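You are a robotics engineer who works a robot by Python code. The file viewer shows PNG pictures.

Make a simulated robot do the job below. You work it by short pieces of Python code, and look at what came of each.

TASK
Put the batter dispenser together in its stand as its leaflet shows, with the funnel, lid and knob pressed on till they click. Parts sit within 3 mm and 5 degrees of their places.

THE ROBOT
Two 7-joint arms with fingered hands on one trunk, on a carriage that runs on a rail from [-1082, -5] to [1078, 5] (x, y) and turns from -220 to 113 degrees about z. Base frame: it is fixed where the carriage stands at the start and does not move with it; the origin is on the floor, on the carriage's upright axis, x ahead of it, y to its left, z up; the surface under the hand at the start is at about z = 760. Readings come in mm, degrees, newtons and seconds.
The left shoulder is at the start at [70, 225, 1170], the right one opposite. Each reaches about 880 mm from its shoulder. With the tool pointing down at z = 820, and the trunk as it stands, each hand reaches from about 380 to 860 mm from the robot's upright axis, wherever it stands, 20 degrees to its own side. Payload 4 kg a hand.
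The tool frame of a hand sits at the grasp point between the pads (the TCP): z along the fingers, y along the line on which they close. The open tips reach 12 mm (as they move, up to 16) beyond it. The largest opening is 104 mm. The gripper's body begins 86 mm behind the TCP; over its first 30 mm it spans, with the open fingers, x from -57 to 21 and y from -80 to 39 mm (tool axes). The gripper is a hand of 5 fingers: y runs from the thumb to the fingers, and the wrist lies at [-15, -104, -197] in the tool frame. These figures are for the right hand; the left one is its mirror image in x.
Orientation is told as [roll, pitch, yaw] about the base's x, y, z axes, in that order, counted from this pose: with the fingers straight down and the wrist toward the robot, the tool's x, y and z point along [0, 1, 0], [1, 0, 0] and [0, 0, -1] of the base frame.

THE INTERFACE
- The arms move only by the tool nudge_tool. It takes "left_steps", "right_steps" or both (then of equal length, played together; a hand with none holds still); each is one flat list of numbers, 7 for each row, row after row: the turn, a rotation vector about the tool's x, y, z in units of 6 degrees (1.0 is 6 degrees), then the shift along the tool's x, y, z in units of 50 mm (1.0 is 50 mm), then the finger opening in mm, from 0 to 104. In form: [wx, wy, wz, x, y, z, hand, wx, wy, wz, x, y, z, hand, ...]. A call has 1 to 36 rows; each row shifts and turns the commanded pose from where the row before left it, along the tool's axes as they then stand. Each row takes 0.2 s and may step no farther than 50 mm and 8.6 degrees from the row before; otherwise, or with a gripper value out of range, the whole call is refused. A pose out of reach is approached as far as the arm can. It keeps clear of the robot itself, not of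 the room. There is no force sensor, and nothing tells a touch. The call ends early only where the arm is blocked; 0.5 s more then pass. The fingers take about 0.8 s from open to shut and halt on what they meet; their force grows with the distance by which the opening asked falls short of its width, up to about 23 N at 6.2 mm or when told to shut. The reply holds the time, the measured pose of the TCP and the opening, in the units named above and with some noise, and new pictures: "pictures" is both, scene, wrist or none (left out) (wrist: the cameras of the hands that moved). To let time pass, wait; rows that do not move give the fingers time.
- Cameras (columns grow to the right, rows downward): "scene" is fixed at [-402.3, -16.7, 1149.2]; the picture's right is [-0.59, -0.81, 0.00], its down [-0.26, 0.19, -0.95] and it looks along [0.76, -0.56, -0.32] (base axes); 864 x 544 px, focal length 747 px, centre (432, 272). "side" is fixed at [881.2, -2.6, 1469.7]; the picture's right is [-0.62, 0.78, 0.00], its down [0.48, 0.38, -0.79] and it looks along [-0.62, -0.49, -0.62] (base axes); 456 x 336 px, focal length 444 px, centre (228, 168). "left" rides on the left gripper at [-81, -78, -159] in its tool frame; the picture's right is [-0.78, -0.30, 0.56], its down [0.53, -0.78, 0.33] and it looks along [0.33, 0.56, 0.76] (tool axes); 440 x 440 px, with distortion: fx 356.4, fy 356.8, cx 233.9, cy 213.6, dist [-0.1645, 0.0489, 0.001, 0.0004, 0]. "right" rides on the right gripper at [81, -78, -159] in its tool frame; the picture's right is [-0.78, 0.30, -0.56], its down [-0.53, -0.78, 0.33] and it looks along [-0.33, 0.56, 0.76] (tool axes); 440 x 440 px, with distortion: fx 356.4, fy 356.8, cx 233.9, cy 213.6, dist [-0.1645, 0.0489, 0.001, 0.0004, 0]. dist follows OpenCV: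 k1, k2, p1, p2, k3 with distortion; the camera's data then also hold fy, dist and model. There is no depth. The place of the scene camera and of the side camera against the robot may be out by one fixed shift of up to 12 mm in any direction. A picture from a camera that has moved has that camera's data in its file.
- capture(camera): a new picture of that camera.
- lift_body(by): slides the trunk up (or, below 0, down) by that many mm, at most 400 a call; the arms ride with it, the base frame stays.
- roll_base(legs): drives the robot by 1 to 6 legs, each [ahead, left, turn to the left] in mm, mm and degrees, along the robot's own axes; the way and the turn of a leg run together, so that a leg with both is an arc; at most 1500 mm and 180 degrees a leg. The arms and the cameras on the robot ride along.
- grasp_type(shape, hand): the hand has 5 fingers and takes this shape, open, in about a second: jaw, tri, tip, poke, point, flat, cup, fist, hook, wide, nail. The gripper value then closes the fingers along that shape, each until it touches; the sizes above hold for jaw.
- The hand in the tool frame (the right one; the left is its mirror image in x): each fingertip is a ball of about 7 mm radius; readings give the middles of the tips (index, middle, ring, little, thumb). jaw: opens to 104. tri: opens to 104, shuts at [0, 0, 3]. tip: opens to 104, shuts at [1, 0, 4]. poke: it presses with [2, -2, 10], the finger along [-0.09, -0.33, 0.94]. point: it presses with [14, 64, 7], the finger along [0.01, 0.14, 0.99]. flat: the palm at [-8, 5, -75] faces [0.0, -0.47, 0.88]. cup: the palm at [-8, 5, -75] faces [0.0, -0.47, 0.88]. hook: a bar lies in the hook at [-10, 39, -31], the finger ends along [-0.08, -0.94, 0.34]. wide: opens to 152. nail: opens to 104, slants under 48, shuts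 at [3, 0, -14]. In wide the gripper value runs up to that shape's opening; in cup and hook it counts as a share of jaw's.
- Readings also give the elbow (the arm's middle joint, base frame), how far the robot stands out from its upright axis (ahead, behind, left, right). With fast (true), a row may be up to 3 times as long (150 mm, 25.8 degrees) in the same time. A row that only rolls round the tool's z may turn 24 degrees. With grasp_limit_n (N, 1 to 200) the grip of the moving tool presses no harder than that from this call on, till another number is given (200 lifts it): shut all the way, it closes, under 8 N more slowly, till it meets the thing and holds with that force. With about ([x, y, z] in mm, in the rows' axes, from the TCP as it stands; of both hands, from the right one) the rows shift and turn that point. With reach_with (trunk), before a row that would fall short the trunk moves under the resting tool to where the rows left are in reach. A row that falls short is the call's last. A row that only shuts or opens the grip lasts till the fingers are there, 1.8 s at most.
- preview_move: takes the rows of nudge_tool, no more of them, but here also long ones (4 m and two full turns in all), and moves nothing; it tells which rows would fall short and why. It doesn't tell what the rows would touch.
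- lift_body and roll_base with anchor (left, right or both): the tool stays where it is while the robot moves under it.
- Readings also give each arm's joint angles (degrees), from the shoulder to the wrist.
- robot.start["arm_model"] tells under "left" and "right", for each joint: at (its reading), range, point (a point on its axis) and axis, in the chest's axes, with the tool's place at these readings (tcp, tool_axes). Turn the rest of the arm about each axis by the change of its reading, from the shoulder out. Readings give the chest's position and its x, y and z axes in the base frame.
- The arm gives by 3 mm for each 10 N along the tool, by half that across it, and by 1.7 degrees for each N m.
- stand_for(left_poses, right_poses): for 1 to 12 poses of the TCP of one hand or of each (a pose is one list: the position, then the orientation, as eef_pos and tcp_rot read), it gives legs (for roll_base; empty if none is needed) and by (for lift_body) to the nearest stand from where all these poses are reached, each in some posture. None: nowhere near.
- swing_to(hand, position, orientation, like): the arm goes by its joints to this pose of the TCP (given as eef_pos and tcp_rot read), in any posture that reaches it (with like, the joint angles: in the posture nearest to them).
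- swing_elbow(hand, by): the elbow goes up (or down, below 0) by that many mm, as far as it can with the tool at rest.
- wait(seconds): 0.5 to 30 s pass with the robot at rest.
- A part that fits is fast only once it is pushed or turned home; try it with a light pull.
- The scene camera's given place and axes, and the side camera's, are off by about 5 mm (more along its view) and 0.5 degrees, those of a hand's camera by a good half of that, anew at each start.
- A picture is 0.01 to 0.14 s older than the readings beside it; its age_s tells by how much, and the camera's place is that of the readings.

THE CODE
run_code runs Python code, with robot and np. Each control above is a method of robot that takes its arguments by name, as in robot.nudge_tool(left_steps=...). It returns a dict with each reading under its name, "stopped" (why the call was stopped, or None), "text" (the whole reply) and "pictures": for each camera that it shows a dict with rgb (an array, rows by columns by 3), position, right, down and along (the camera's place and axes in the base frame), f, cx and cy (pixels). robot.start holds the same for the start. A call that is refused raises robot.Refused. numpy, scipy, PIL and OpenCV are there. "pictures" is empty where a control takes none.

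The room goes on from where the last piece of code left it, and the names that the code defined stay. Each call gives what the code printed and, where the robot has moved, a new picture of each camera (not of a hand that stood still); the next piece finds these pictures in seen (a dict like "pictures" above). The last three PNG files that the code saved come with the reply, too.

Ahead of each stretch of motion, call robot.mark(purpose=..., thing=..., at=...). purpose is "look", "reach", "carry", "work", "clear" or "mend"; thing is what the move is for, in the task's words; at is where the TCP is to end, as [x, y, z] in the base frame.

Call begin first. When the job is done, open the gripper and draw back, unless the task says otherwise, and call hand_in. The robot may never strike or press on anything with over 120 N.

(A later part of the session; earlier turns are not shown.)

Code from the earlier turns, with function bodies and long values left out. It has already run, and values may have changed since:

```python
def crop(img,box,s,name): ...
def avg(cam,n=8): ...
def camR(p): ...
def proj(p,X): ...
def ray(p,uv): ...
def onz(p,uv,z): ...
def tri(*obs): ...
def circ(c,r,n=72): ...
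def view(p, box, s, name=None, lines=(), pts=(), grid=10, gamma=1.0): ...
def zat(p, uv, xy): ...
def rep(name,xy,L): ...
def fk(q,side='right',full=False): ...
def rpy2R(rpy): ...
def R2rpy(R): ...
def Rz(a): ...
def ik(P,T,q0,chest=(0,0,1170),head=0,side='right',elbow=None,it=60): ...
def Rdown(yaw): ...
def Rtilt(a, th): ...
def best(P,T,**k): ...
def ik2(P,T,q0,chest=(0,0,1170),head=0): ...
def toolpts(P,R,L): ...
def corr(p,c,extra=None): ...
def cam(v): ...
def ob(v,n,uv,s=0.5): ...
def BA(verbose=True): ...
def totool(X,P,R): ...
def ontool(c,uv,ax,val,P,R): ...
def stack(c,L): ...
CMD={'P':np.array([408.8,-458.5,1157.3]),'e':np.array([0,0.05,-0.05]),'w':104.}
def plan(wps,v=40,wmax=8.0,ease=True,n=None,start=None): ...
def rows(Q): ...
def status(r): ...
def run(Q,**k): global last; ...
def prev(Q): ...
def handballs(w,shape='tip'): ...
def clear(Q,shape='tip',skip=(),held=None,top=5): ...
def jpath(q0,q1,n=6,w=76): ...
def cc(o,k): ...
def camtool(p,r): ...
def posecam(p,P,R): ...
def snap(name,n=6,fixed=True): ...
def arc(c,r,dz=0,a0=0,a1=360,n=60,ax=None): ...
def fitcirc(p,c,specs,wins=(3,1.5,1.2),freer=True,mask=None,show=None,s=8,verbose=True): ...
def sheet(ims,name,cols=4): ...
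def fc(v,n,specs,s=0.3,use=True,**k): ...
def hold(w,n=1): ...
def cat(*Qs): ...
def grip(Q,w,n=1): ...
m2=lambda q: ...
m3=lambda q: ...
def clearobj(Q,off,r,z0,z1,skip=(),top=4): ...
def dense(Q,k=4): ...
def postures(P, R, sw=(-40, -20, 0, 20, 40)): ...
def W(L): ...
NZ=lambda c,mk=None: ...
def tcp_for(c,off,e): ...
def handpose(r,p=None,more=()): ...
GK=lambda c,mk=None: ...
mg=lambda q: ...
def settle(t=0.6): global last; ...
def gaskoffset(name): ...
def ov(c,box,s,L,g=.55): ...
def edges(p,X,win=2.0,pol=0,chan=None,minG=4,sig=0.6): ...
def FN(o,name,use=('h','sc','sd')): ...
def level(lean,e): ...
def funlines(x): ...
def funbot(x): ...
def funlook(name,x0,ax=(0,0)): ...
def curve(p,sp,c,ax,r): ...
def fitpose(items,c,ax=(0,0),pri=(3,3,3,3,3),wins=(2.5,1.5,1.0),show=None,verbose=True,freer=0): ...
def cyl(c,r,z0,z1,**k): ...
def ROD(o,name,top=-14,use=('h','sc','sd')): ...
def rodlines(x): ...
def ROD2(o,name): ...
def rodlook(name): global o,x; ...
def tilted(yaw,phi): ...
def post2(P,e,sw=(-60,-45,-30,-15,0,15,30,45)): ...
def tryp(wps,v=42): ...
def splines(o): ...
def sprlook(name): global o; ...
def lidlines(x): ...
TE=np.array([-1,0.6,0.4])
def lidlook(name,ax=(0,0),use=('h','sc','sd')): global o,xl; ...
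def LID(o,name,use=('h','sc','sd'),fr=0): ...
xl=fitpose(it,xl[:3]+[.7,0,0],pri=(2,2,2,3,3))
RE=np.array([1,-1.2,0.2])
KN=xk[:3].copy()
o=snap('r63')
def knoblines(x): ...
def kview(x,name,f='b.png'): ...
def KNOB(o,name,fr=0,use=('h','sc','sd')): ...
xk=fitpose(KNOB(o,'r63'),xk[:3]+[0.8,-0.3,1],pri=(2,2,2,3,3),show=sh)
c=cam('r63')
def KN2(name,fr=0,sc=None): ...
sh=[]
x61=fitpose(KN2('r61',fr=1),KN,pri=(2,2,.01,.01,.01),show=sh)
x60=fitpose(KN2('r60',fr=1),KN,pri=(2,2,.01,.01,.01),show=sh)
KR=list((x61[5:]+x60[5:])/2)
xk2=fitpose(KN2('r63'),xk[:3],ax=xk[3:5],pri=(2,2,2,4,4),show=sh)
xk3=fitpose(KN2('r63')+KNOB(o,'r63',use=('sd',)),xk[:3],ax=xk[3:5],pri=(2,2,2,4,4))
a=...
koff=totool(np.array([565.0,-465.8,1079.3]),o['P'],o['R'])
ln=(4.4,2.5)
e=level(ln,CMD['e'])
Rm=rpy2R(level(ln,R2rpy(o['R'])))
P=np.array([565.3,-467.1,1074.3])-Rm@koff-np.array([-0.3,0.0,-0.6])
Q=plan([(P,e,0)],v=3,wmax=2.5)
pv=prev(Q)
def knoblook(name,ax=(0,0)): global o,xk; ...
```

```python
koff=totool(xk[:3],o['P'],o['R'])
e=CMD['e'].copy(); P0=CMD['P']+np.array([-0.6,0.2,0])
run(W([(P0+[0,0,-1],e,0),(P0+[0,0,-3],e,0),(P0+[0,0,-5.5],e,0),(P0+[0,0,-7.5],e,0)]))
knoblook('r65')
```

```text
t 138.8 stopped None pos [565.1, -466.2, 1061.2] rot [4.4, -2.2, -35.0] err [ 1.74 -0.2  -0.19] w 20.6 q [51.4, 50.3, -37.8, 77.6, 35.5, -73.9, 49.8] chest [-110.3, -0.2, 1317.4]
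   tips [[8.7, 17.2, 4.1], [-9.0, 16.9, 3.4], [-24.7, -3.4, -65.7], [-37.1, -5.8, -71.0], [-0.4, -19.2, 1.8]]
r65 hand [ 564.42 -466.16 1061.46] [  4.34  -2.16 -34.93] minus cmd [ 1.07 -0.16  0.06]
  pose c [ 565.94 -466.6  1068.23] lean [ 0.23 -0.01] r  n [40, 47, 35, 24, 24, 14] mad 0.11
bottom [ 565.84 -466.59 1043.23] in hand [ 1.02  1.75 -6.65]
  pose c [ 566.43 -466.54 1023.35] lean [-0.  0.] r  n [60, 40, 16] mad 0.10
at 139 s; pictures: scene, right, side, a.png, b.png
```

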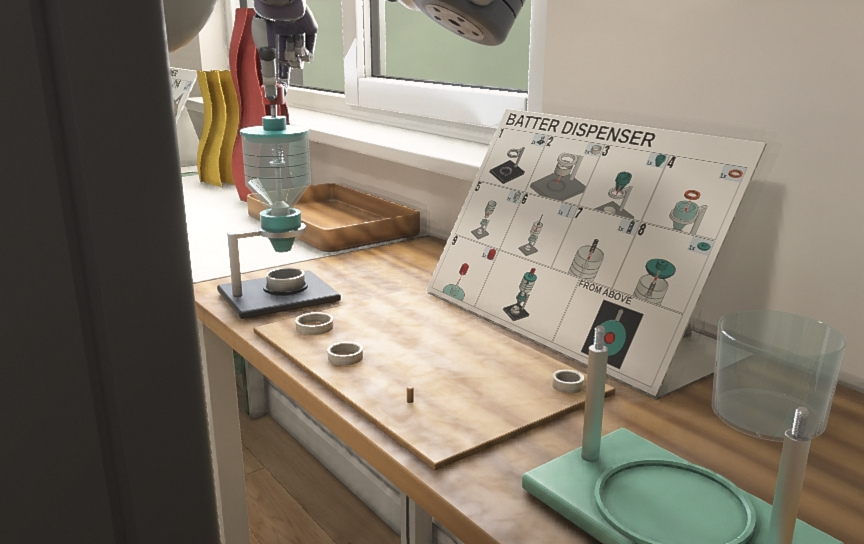

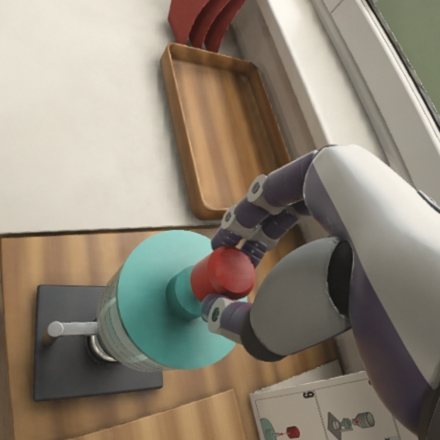

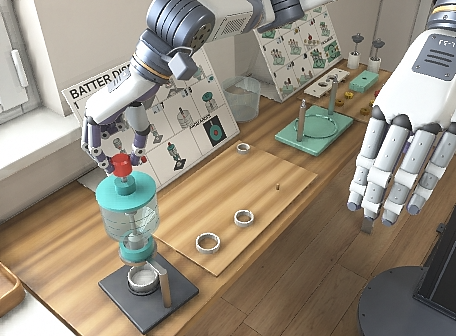

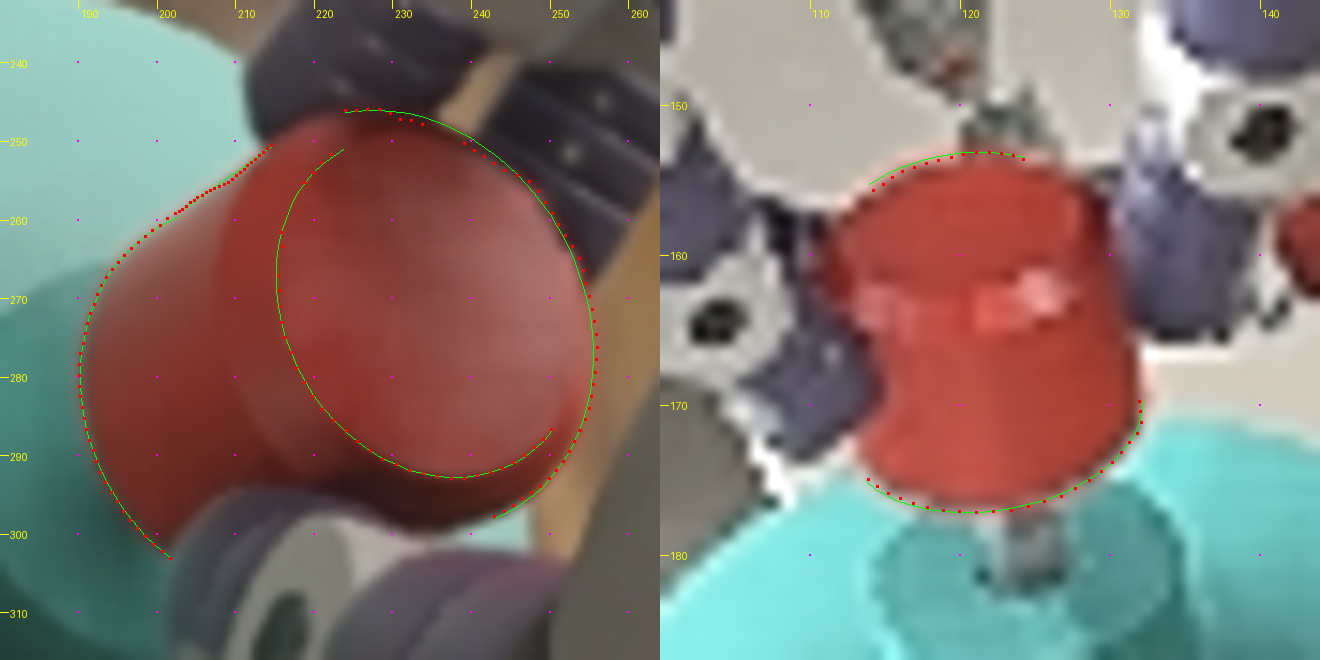

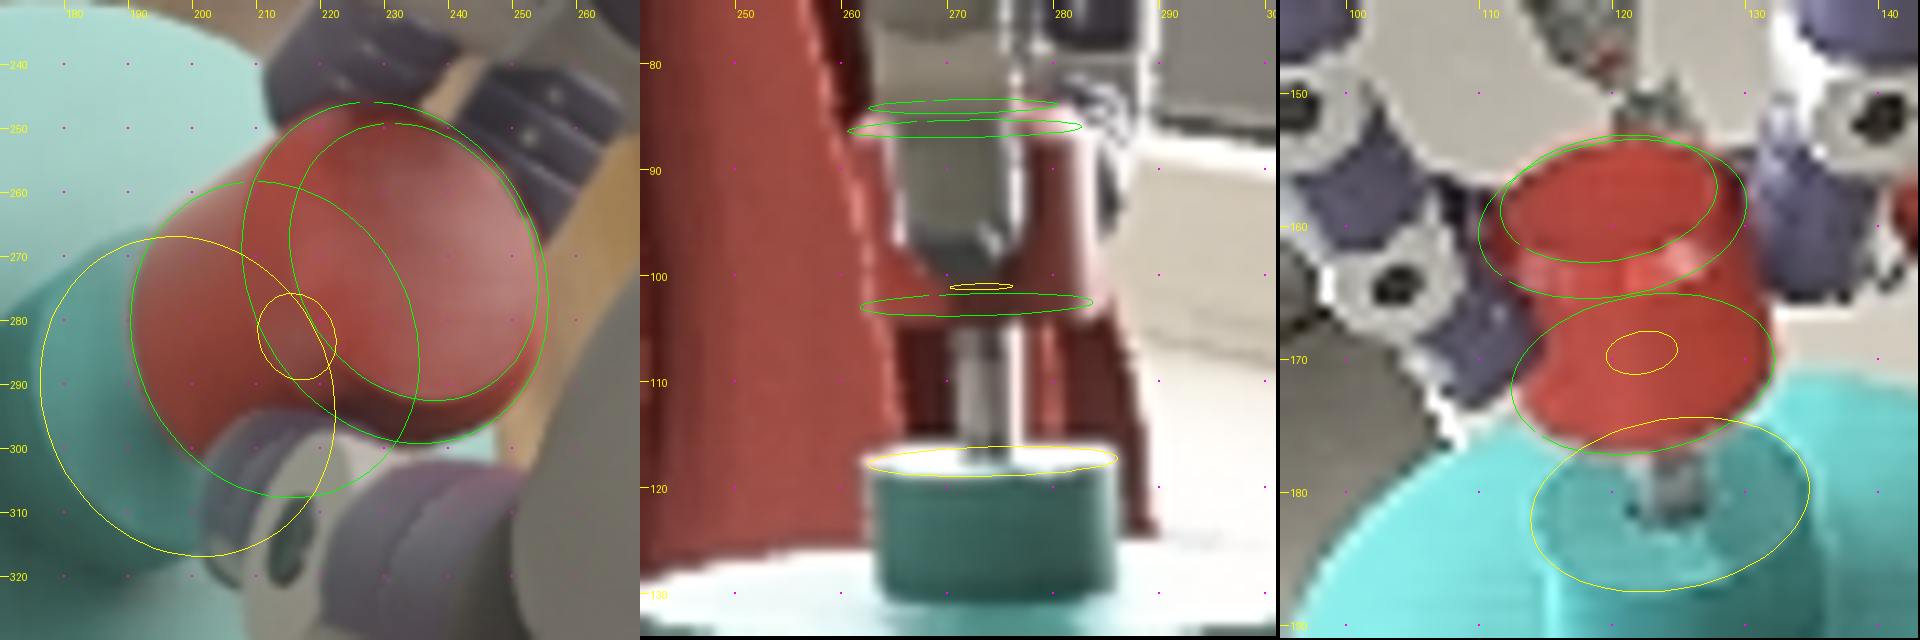

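```python
e=CMD['e'].copy(); P0=CMD['P']+np.array([0.1,-0.2,0])
robot.mark(purpose='work',thing='knob',at=[float(P0[0]),float(P0[1]),1050.0])
run(W([(P0+[0,0,-2],e,0),(P0+[0,0,-5],e,0),(P0+[0,0,-8],e,0),(P0+[0,0,-11],e,0)]))
knoblook('r66')
```

```text
t 140.1 stopped None pos [562.8, -466.8, 1050.2] rot [4.3, -2.2, -34.9] err [-0.66 -0.6  -0.19] w 20.7 q [50.3, 50.1, -37.9, 77.3, 34.9, -72.7, 50.4] chest [-110.6, 0.1, 1317.4]
   tips [[8.7, 17.2, 4.1], [-9.0, 16.9, 3.4], [-24.7, -3.4, -65.7], [-37.1, -5.8, -71.0], [-0.4, -19.2, 1.8]]
r66 hand [ 563.62 -466.15 1050.15] [  4.3   -2.19 -34.95] minus cmd [ 0.16  0.05 -0.25]
  pose c [ 565.21 -466.5  1056.97] lean [0.31 0.12] r  n [40, 45, 36, 24, 24, 14] mad 0.13
bottom [ 565.08 -466.55 1031.97] in hand [ 1.13  1.77 -6.69]
  pose c [ 565.67 -467.28 1023.35] lean [0. 0.] r  n [60, 40, 16] mad 0.10
at 140 s; pictures: scene, right, side, a.png, b.png
```

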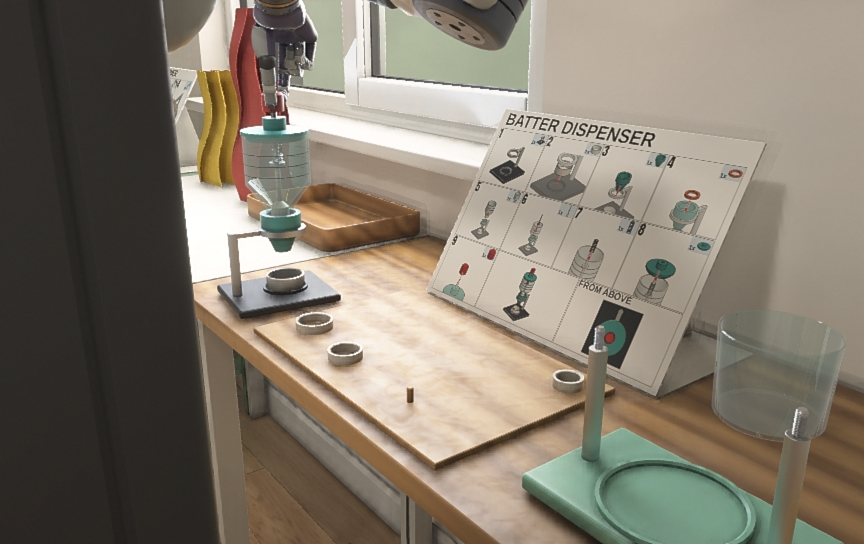

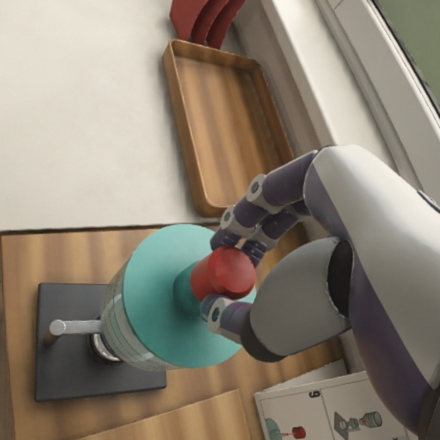

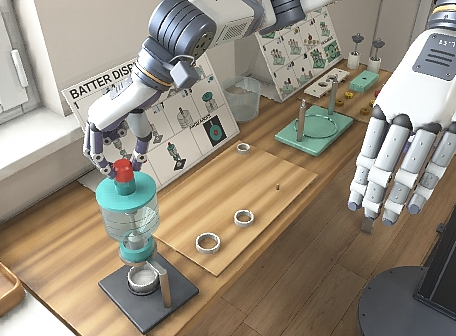

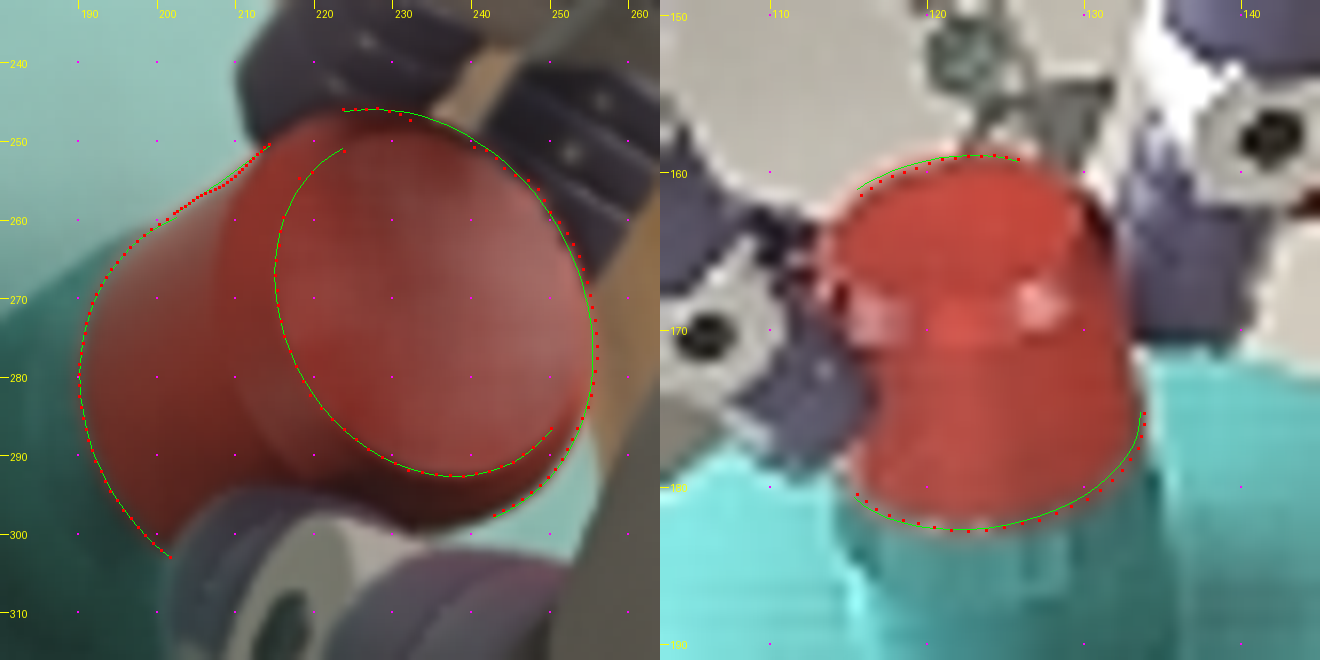

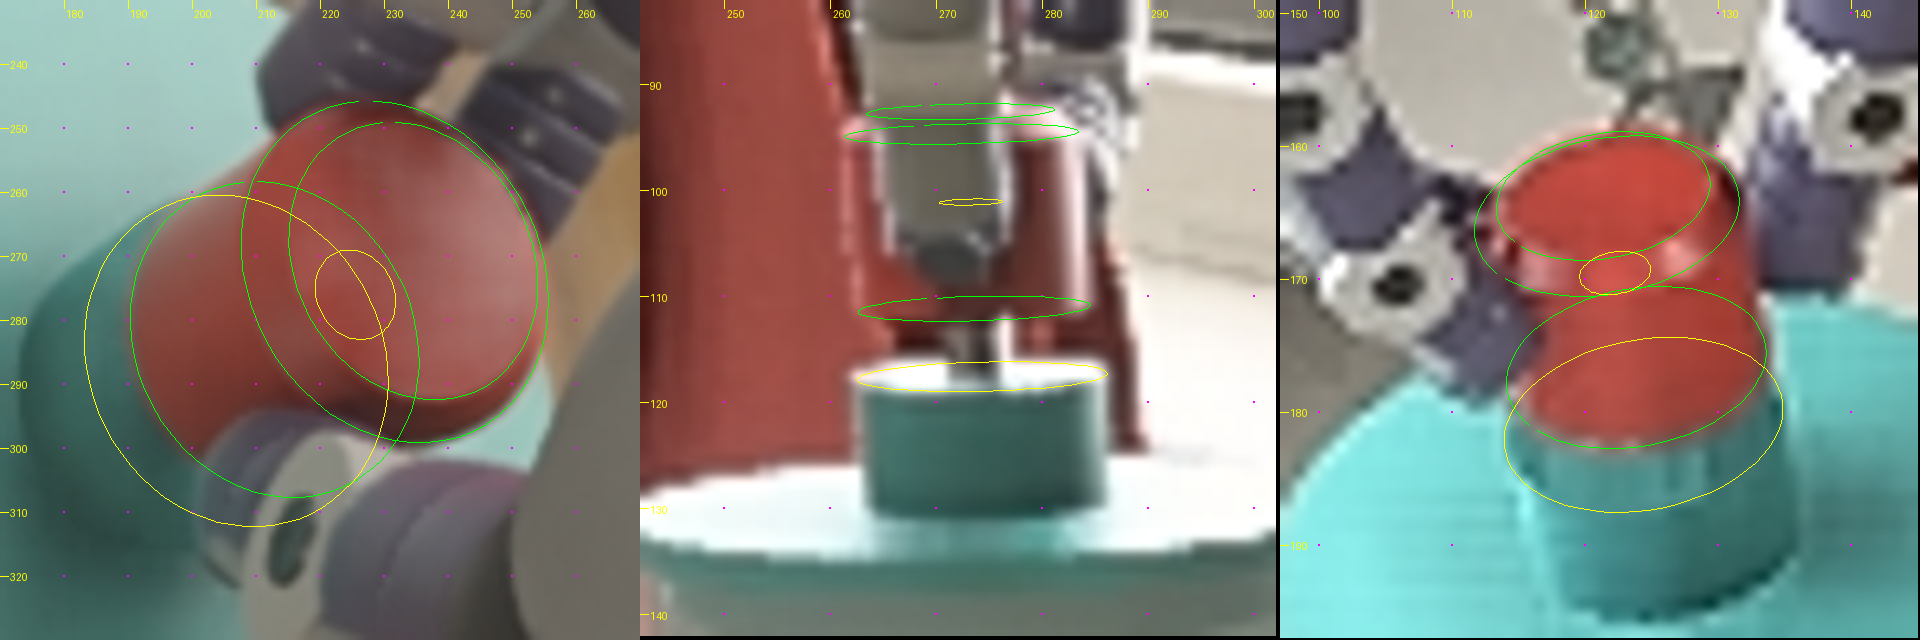

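```python
e=CMD['e'].copy(); P0=CMD['P']+np.array([0.2,-0.3,0])
run(W([(P0+[0,0,-2],e,0),(P0+[0,0,-4],e,0),(P0+[0,0,-6],e,0)]))
knoblook('r67')
```

```text
t 140.8 stopped None pos [562.8, -466.5, 1050.9] rot [4.5, -2.3, -35.0] err [-0.86 -0.    6.51] w 20.9 q [49.9, 50.2, -37.8, 77.3, 34.9, -72.2, 50.4] chest [-112.1, -0.9, 1316.3]
   tips [[8.7, 17.2, 4.1], [-9.0, 16.9, 3.4], [-24.7, -3.4, -65.7], [-37.1, -5.8, -71.0], [-0.4, -19.2, 1.8]]
r67 hand [ 563.24 -466.51 1049.18] [  4.45  -2.27 -34.95] minus cmd [-0.42 -0.01  4.78]
  pose c [ 564.83 -466.46 1057.13] lean [ 0.29 -0.03] r  n [40, 46, 36, 24, 24, 14] mad 0.13
bottom [ 564.71 -466.45 1032.13] in hand [ 1.56  1.6  -7.8 ]
  pose c [ 565.65 -466.68 1023.35] lean [ 0.01 -0.  ] r  n [60, 40, 16] mad 0.19
at 141 s; pictures: scene, side, a.png, b.png
```

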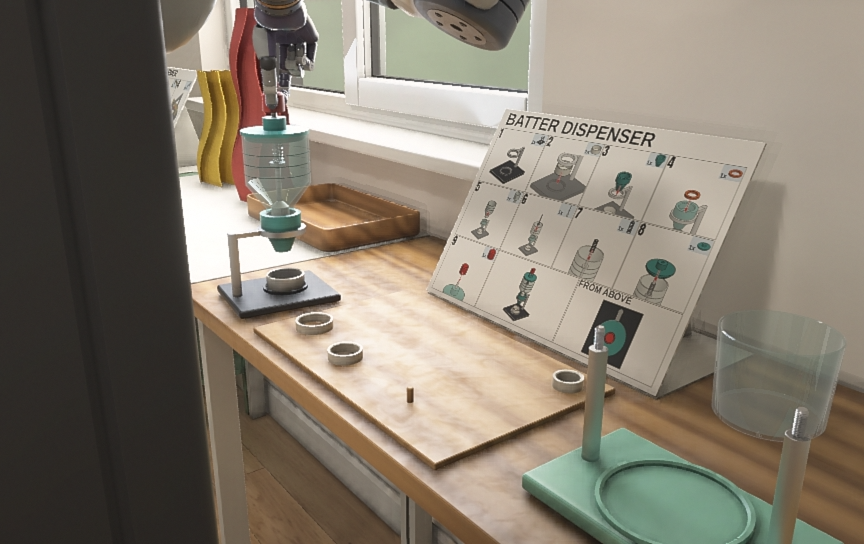

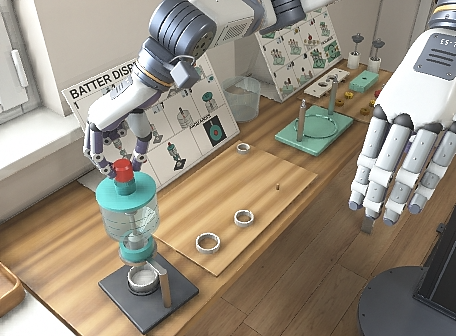

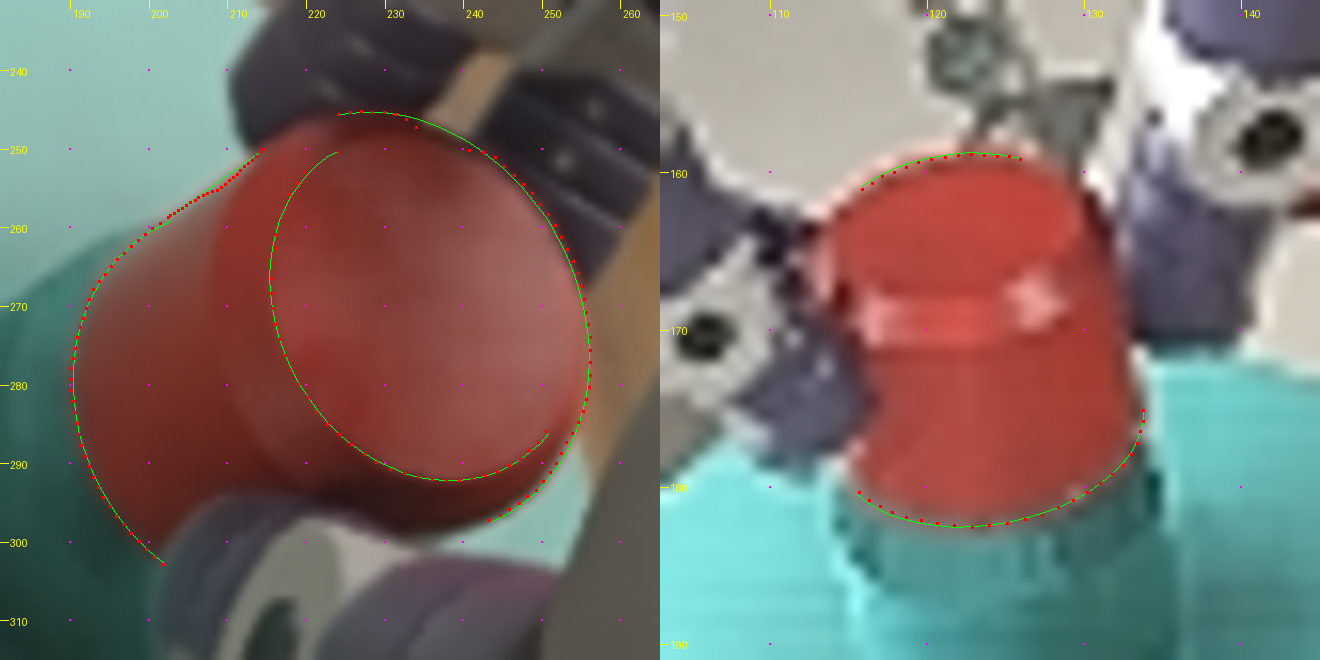

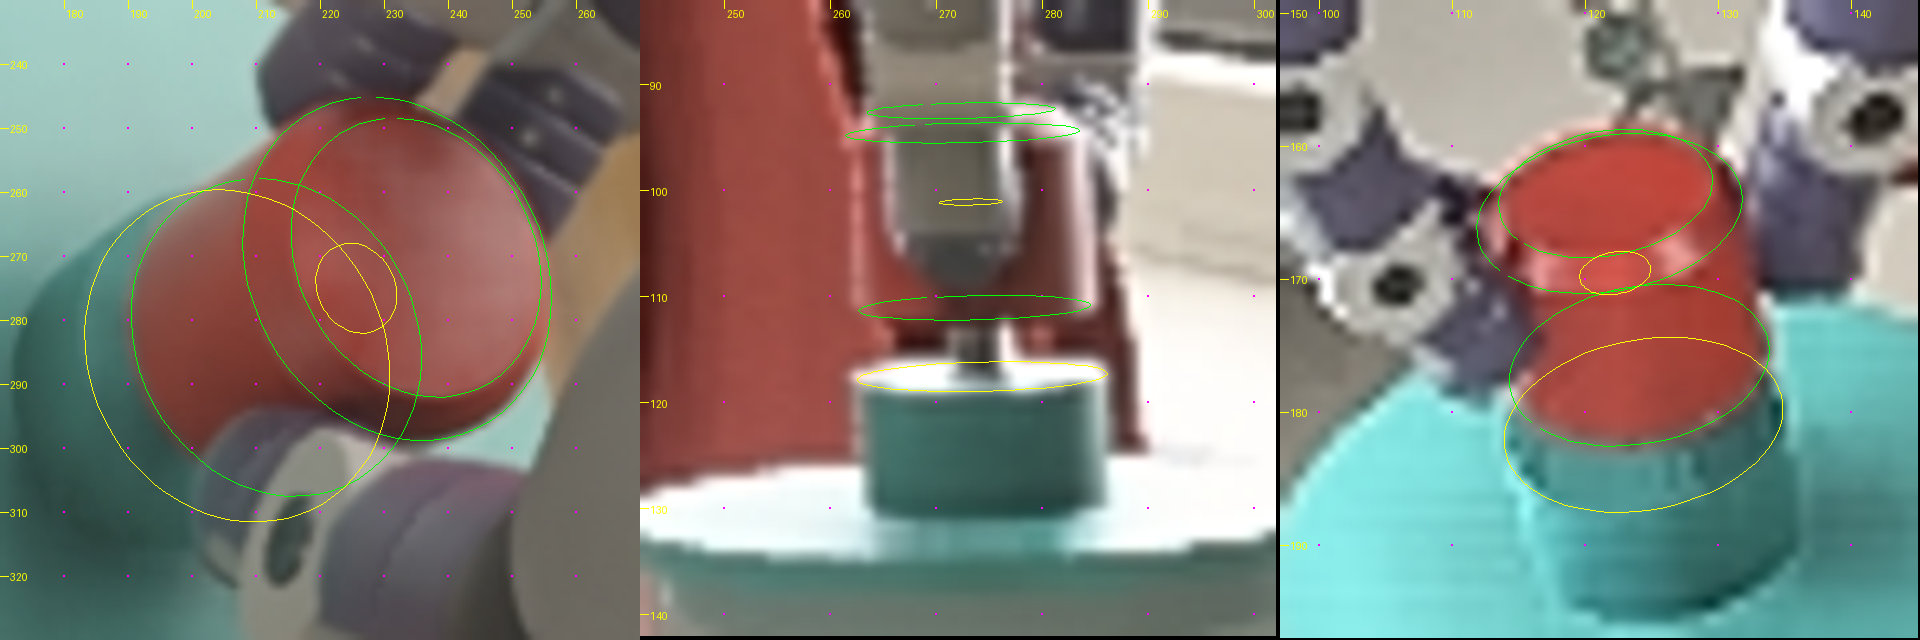

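```python
pk67=avg('scene',8)
e=CMD['e'].copy(); P0=CMD['P']+np.array([0.3,0,0])
run(W([(P0+[0,0,-2],e,0),(P0+[0,0,-4],e,0)]))
knoblook('r68')
pk68=avg('scene',8)
sheet([view(p,(250,85,300,135),18,None,gamma=0.8) for p in (pk67,pk68)],'a.png',2)
```

```text
t 141.5 stopped None pos [562.9, -466.0, 1050.5] rot [4.6, -2.7, -34.9] err [-1.06  0.5  10.11] w 21.2 q [49.8, 50.1, -37.7, 77.1, 34.6, -71.7, 50.5] chest [-114.0, 1.4, 1317.5]
   tips [[8.7, 17.2, 4.1], [-9.5, 16.0, 3.2], [-24.7, -3.4, -65.7], [-37.1, -5.8, -71.0], [-0.4, -19.2, 1.8]]
r68 hand [ 563.63 -466.29 1049.53] [  4.6   -2.66 -34.93] minus cmd [-0.33  0.21  9.14]
  pose c [ 565.36 -466.37 1057.35] lean [0.06 0.08] r  n [40, 48, 38, 24, 24, 14] mad 0.19
bottom [ 565.34 -466.4  1032.35] in hand [ 1.55  1.83 -7.64]
  pose c [ 566.1  -467.13 1023.35] lean [0. 0.] r  n [60, 40, 16] mad 0.10
at 141 s; pictures: scene, side, b.png, a.png
```

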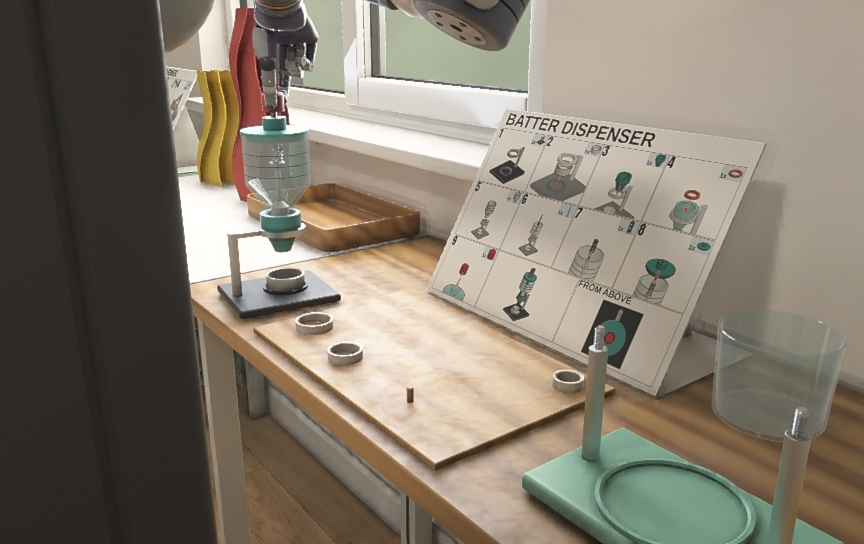

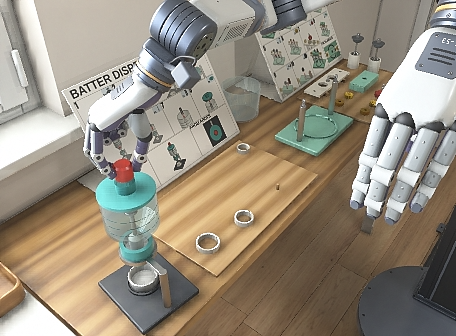

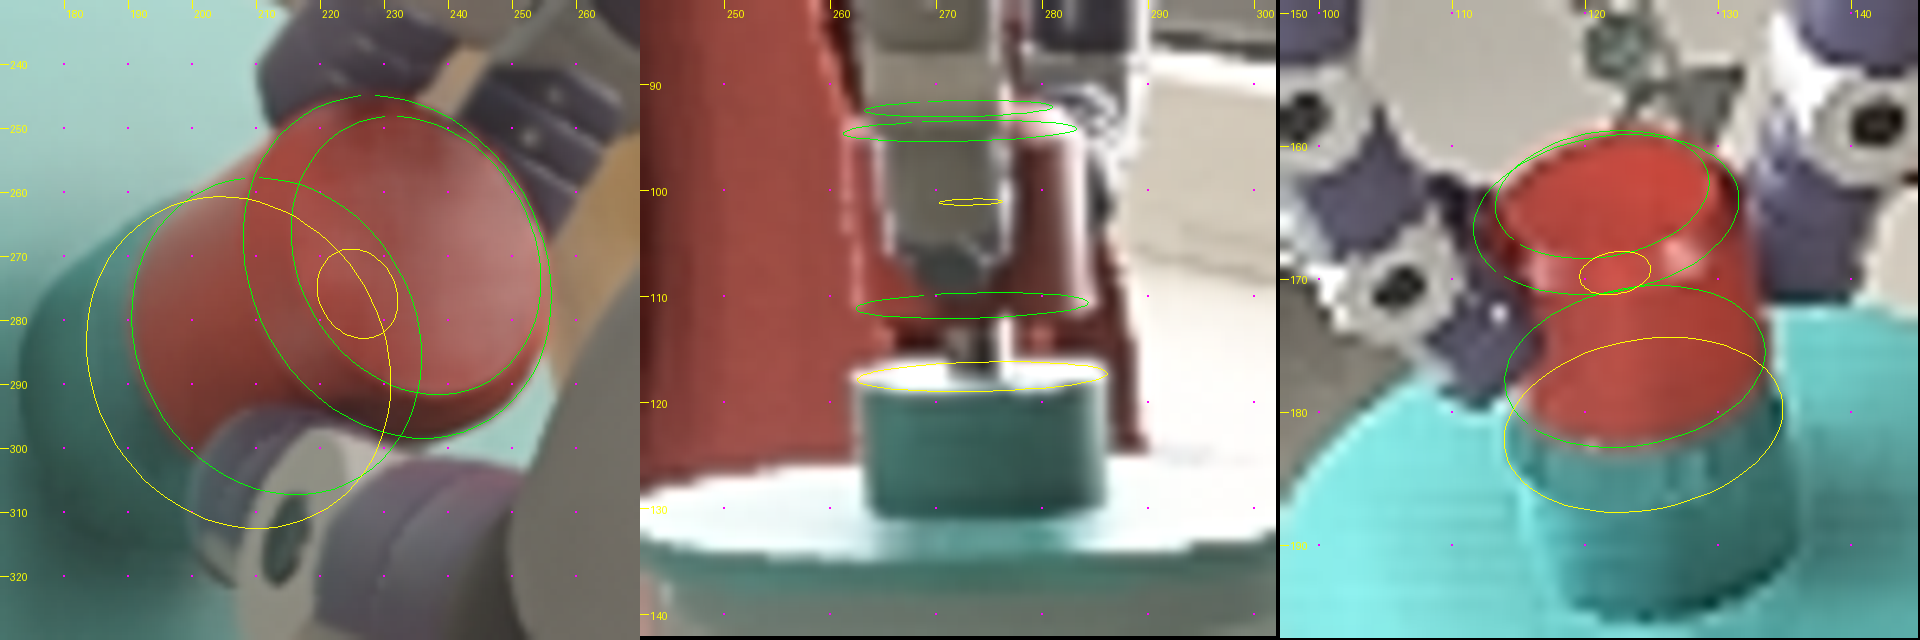

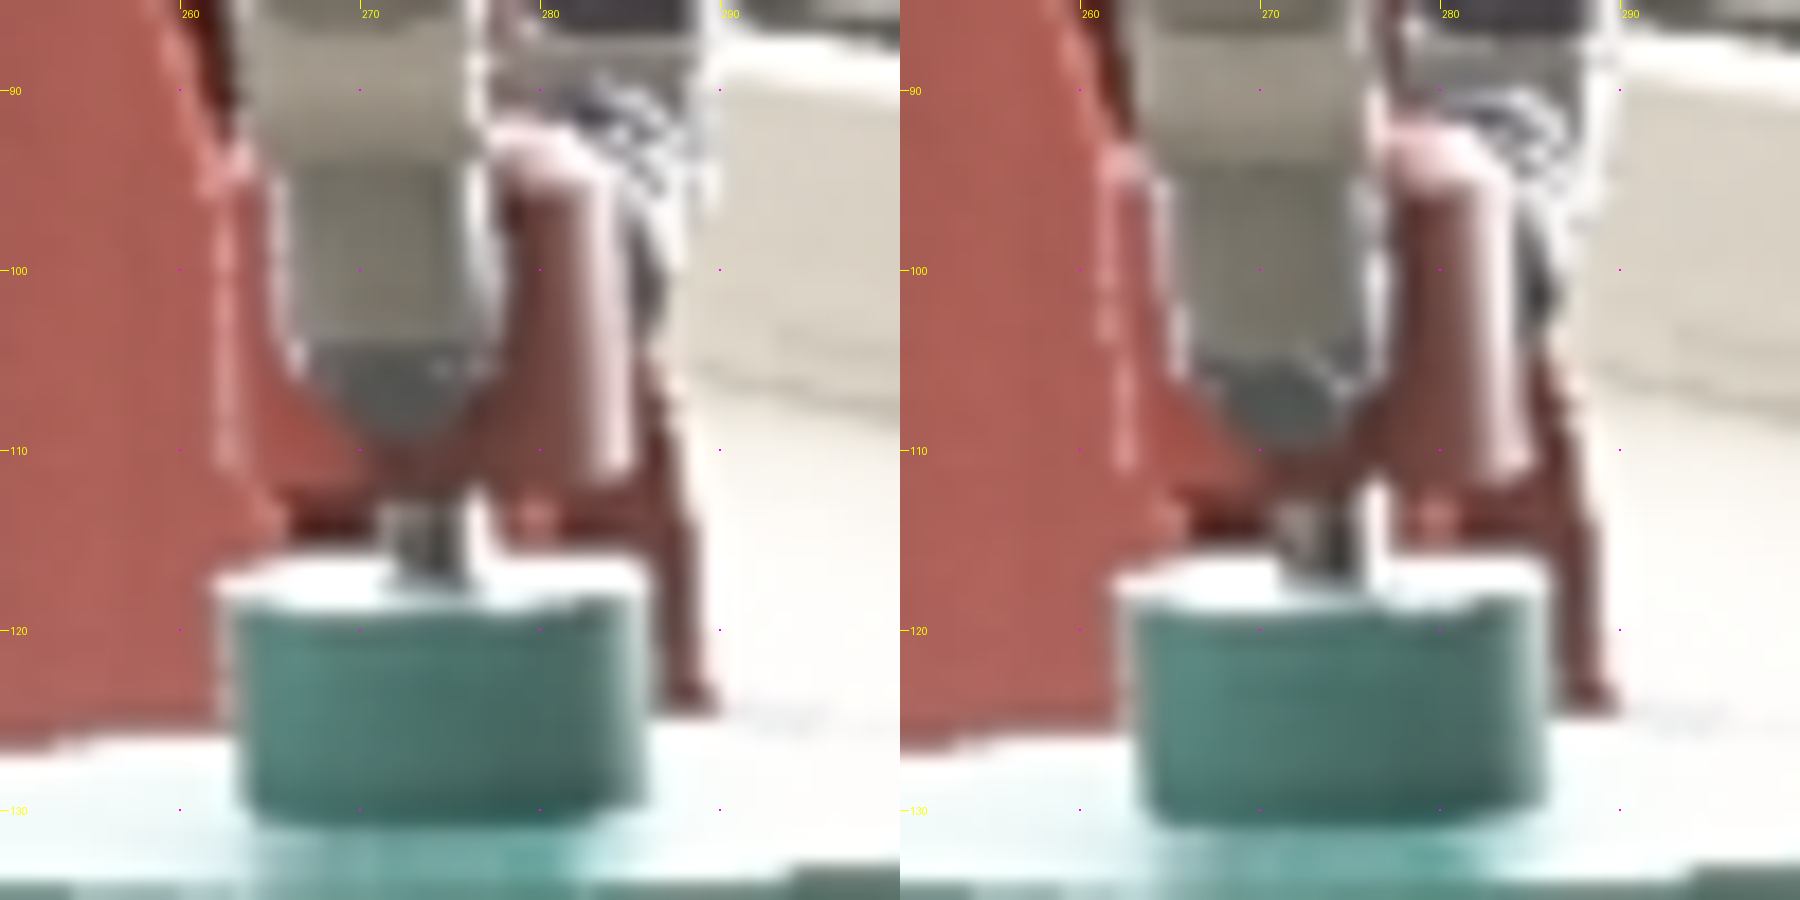

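```python
e=CMD['e'].copy(); P0=CMD['P']+np.array([0.1,-0.1,0])
run(W([(P0+[0,0,-1.8],e,0),(P0+[0,0,-3.5],e,0)]))
knoblook('r69')
pk69=avg('scene',8)
sheet([view(p,(250,85,300,135),18,None,gamma=0.8) for p in (pk68,pk69)],'a.png',2)
```

```text
t 142.2 stopped None pos [562.9, -466.2, 1048.7] rot [4.7, -2.9, -34.8] err [-1.16  0.4  11.81] w 21.5 q [49.8, 49.9, -37.7, 76.8, 34.5, -71.4, 50.4] chest [-113.7, 0.7, 1318.3]
   tips [[9.5, 16.7, 2.5], [-9.5, 16.0, 3.2], [-24.7, -3.4, -65.7], [-37.1, -5.8, -71.0], [0.7, -19.1, 2.3]]
r69 hand [ 564.57 -466.44 1048.21] [  4.69  -2.79 -34.84] minus cmd [ 0.51  0.16 11.32]
  pose c [ 566.2  -466.05 1057.13] lean [0.6  0.19] r  n [40, 50, 36, 24, 24, 14] mad 0.11
bottom [ 565.94 -466.13 1032.13] in hand [ 1.97  1.54 -8.72]
  pose c [ 566.09 -467.11 1023.35] lean [ 0.01 -0.  ] r  n [60, 40, 16] mad 0.20
at 142 s; pictures: scene, side, b.png, a.png
```

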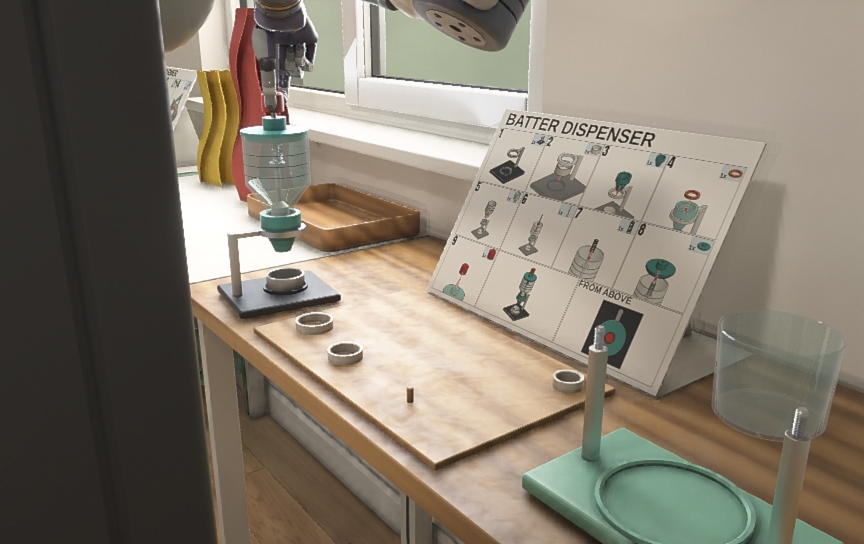

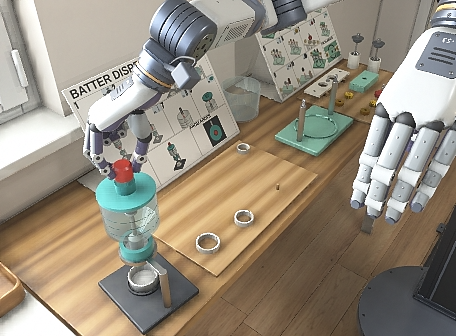

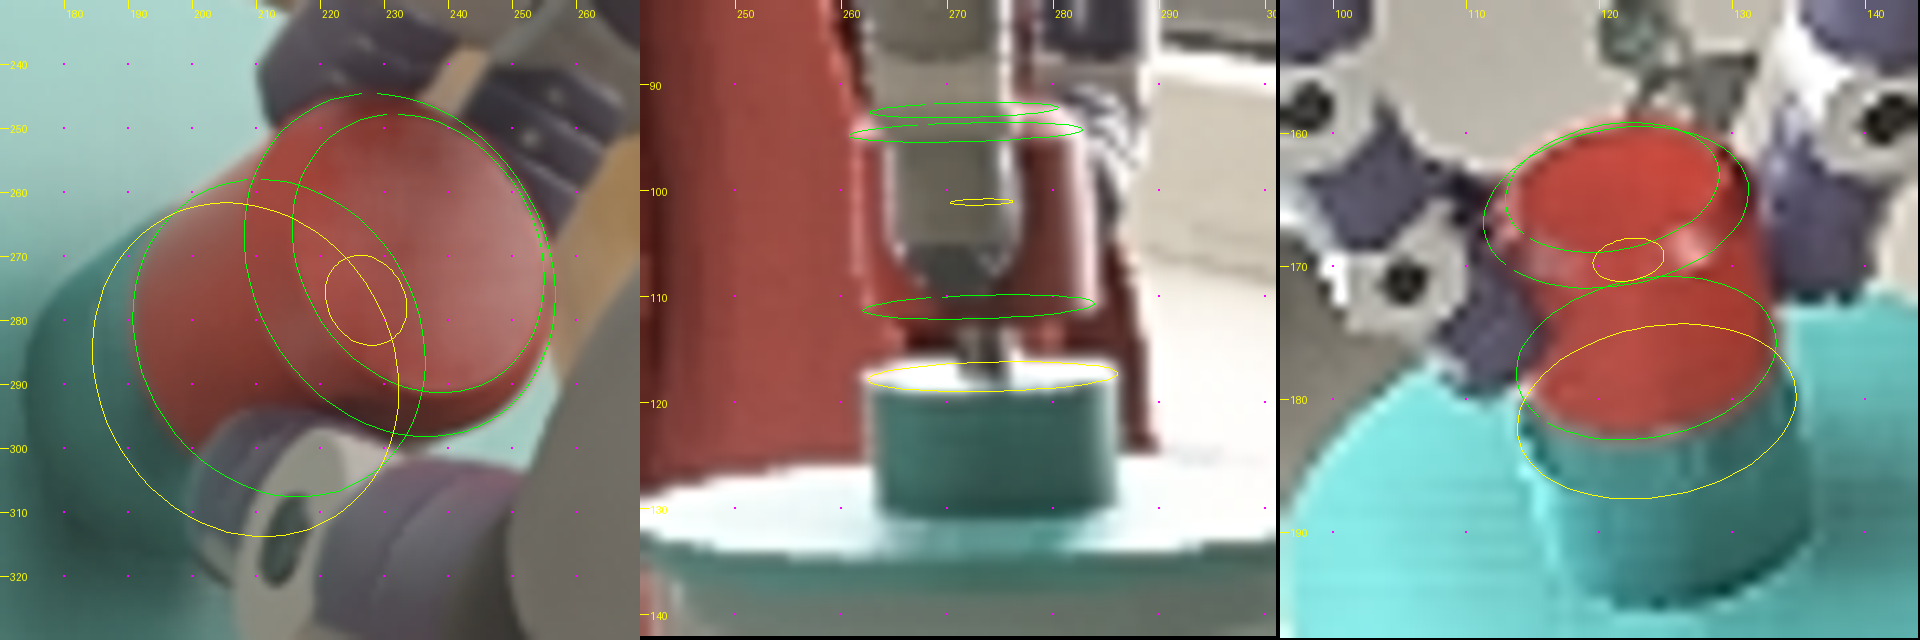

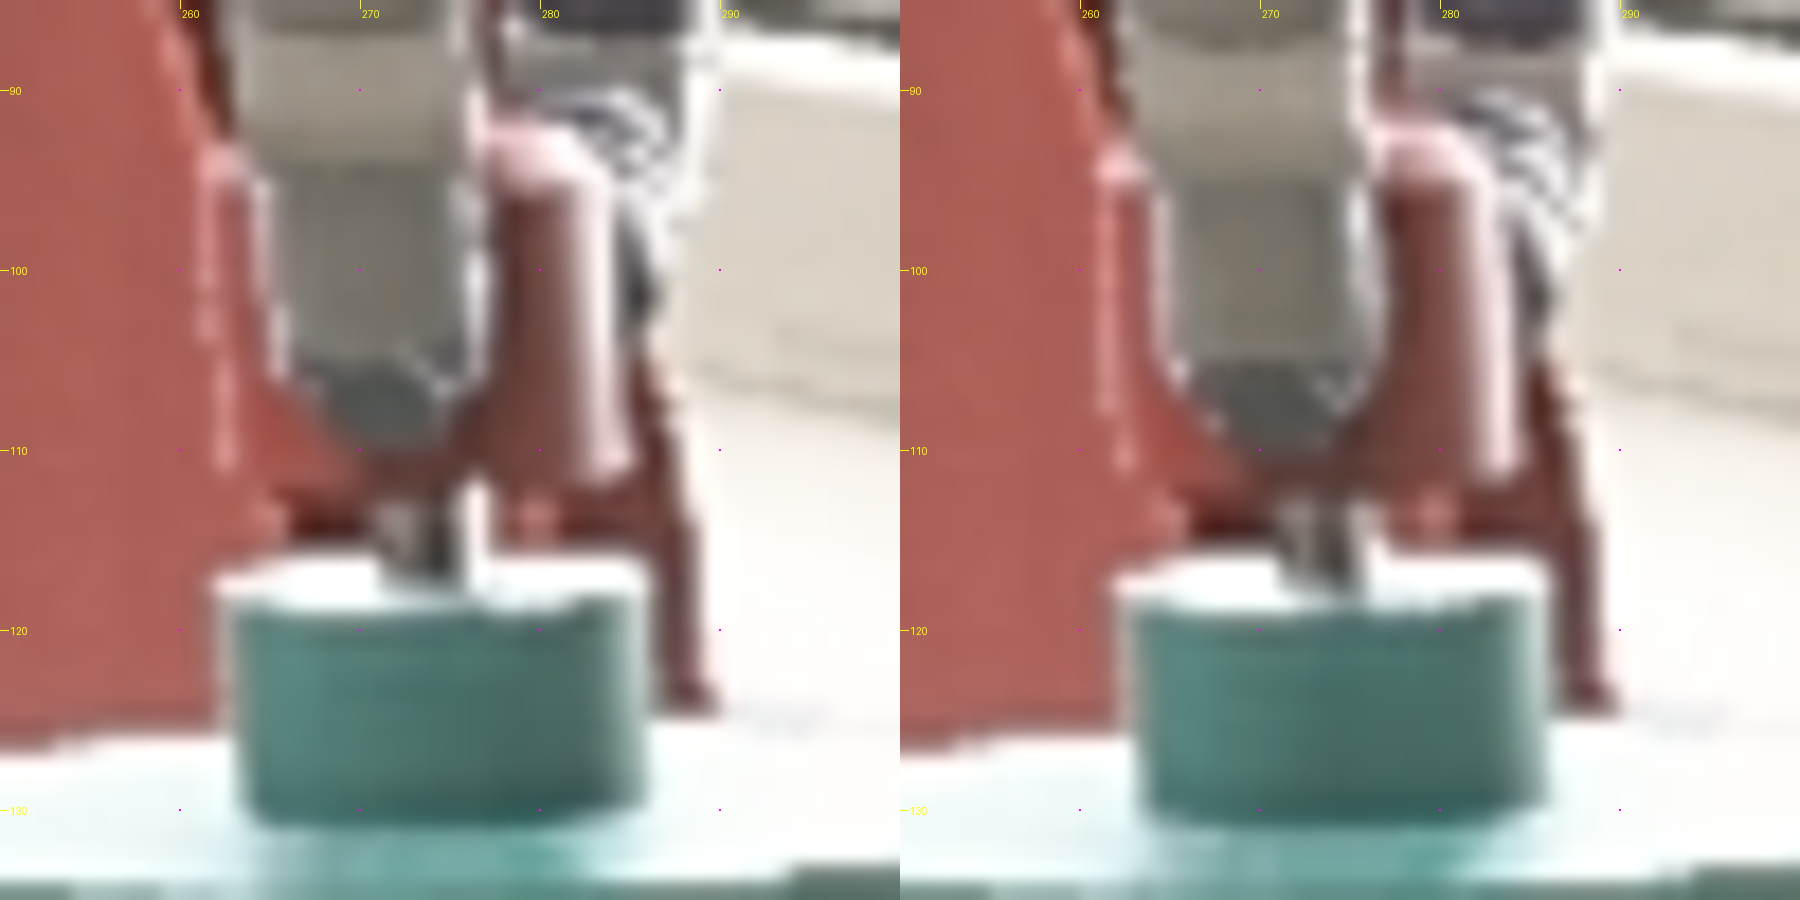

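```python
e=CMD['e'].copy(); Pk=np.array([563.7,-466.6,1050.2])
run(W([(Pk+[0.2,0,-8],e,0),(Pk+[0.1,0,-2.5],e,0),(Pk+[0,0,2],e,0),(Pk+[0,0,5.5],e,0)]))
knoblook('r70')
pk70=avg('scene',8)
sheet([view(p,(230,80,320,260),5.5,None,gamma=0.8) for p in (pk69,pk70)],'a.png',2)
```

```text
t 143.3 stopped None pos [563.8, -468.3, 1055.7] rot [4.2, -2.0, -34.9] err [ 0.1 -1.7  0. ] w 20.7 q [50.7, 50.0, -37.5, 77.1, 35.1, -73.2, 49.7] chest [-111.6, -1.6, 1317.3]
   tips [[9.5, 16.7, 2.5], [-8.5, 16.2, 3.3], [-24.7, -3.4, -65.7], [-37.1, -5.8, -71.0], [0.7, -19.1, 3.1]]
r70 hand [ 564.18 -467.58 1055.24] [  4.23  -2.03 -34.89] minus cmd [ 0.48 -0.98 -0.46]
  pose c [ 566.04 -467.52 1061.41] lean [ 0.26 -0.46] r  n [40, 43, 36, 24, 24, 14] mad 0.15
bottom [ 565.93 -467.32 1036.41] in hand [ 1.56  1.72 -6.02]
  pose c [ 565.65 -467.16 1023.35] lean [-0.  0.] r  n [60, 40, 16] mad 0.13
at 143 s; pictures: scene, right, side, b.png, a.png
```

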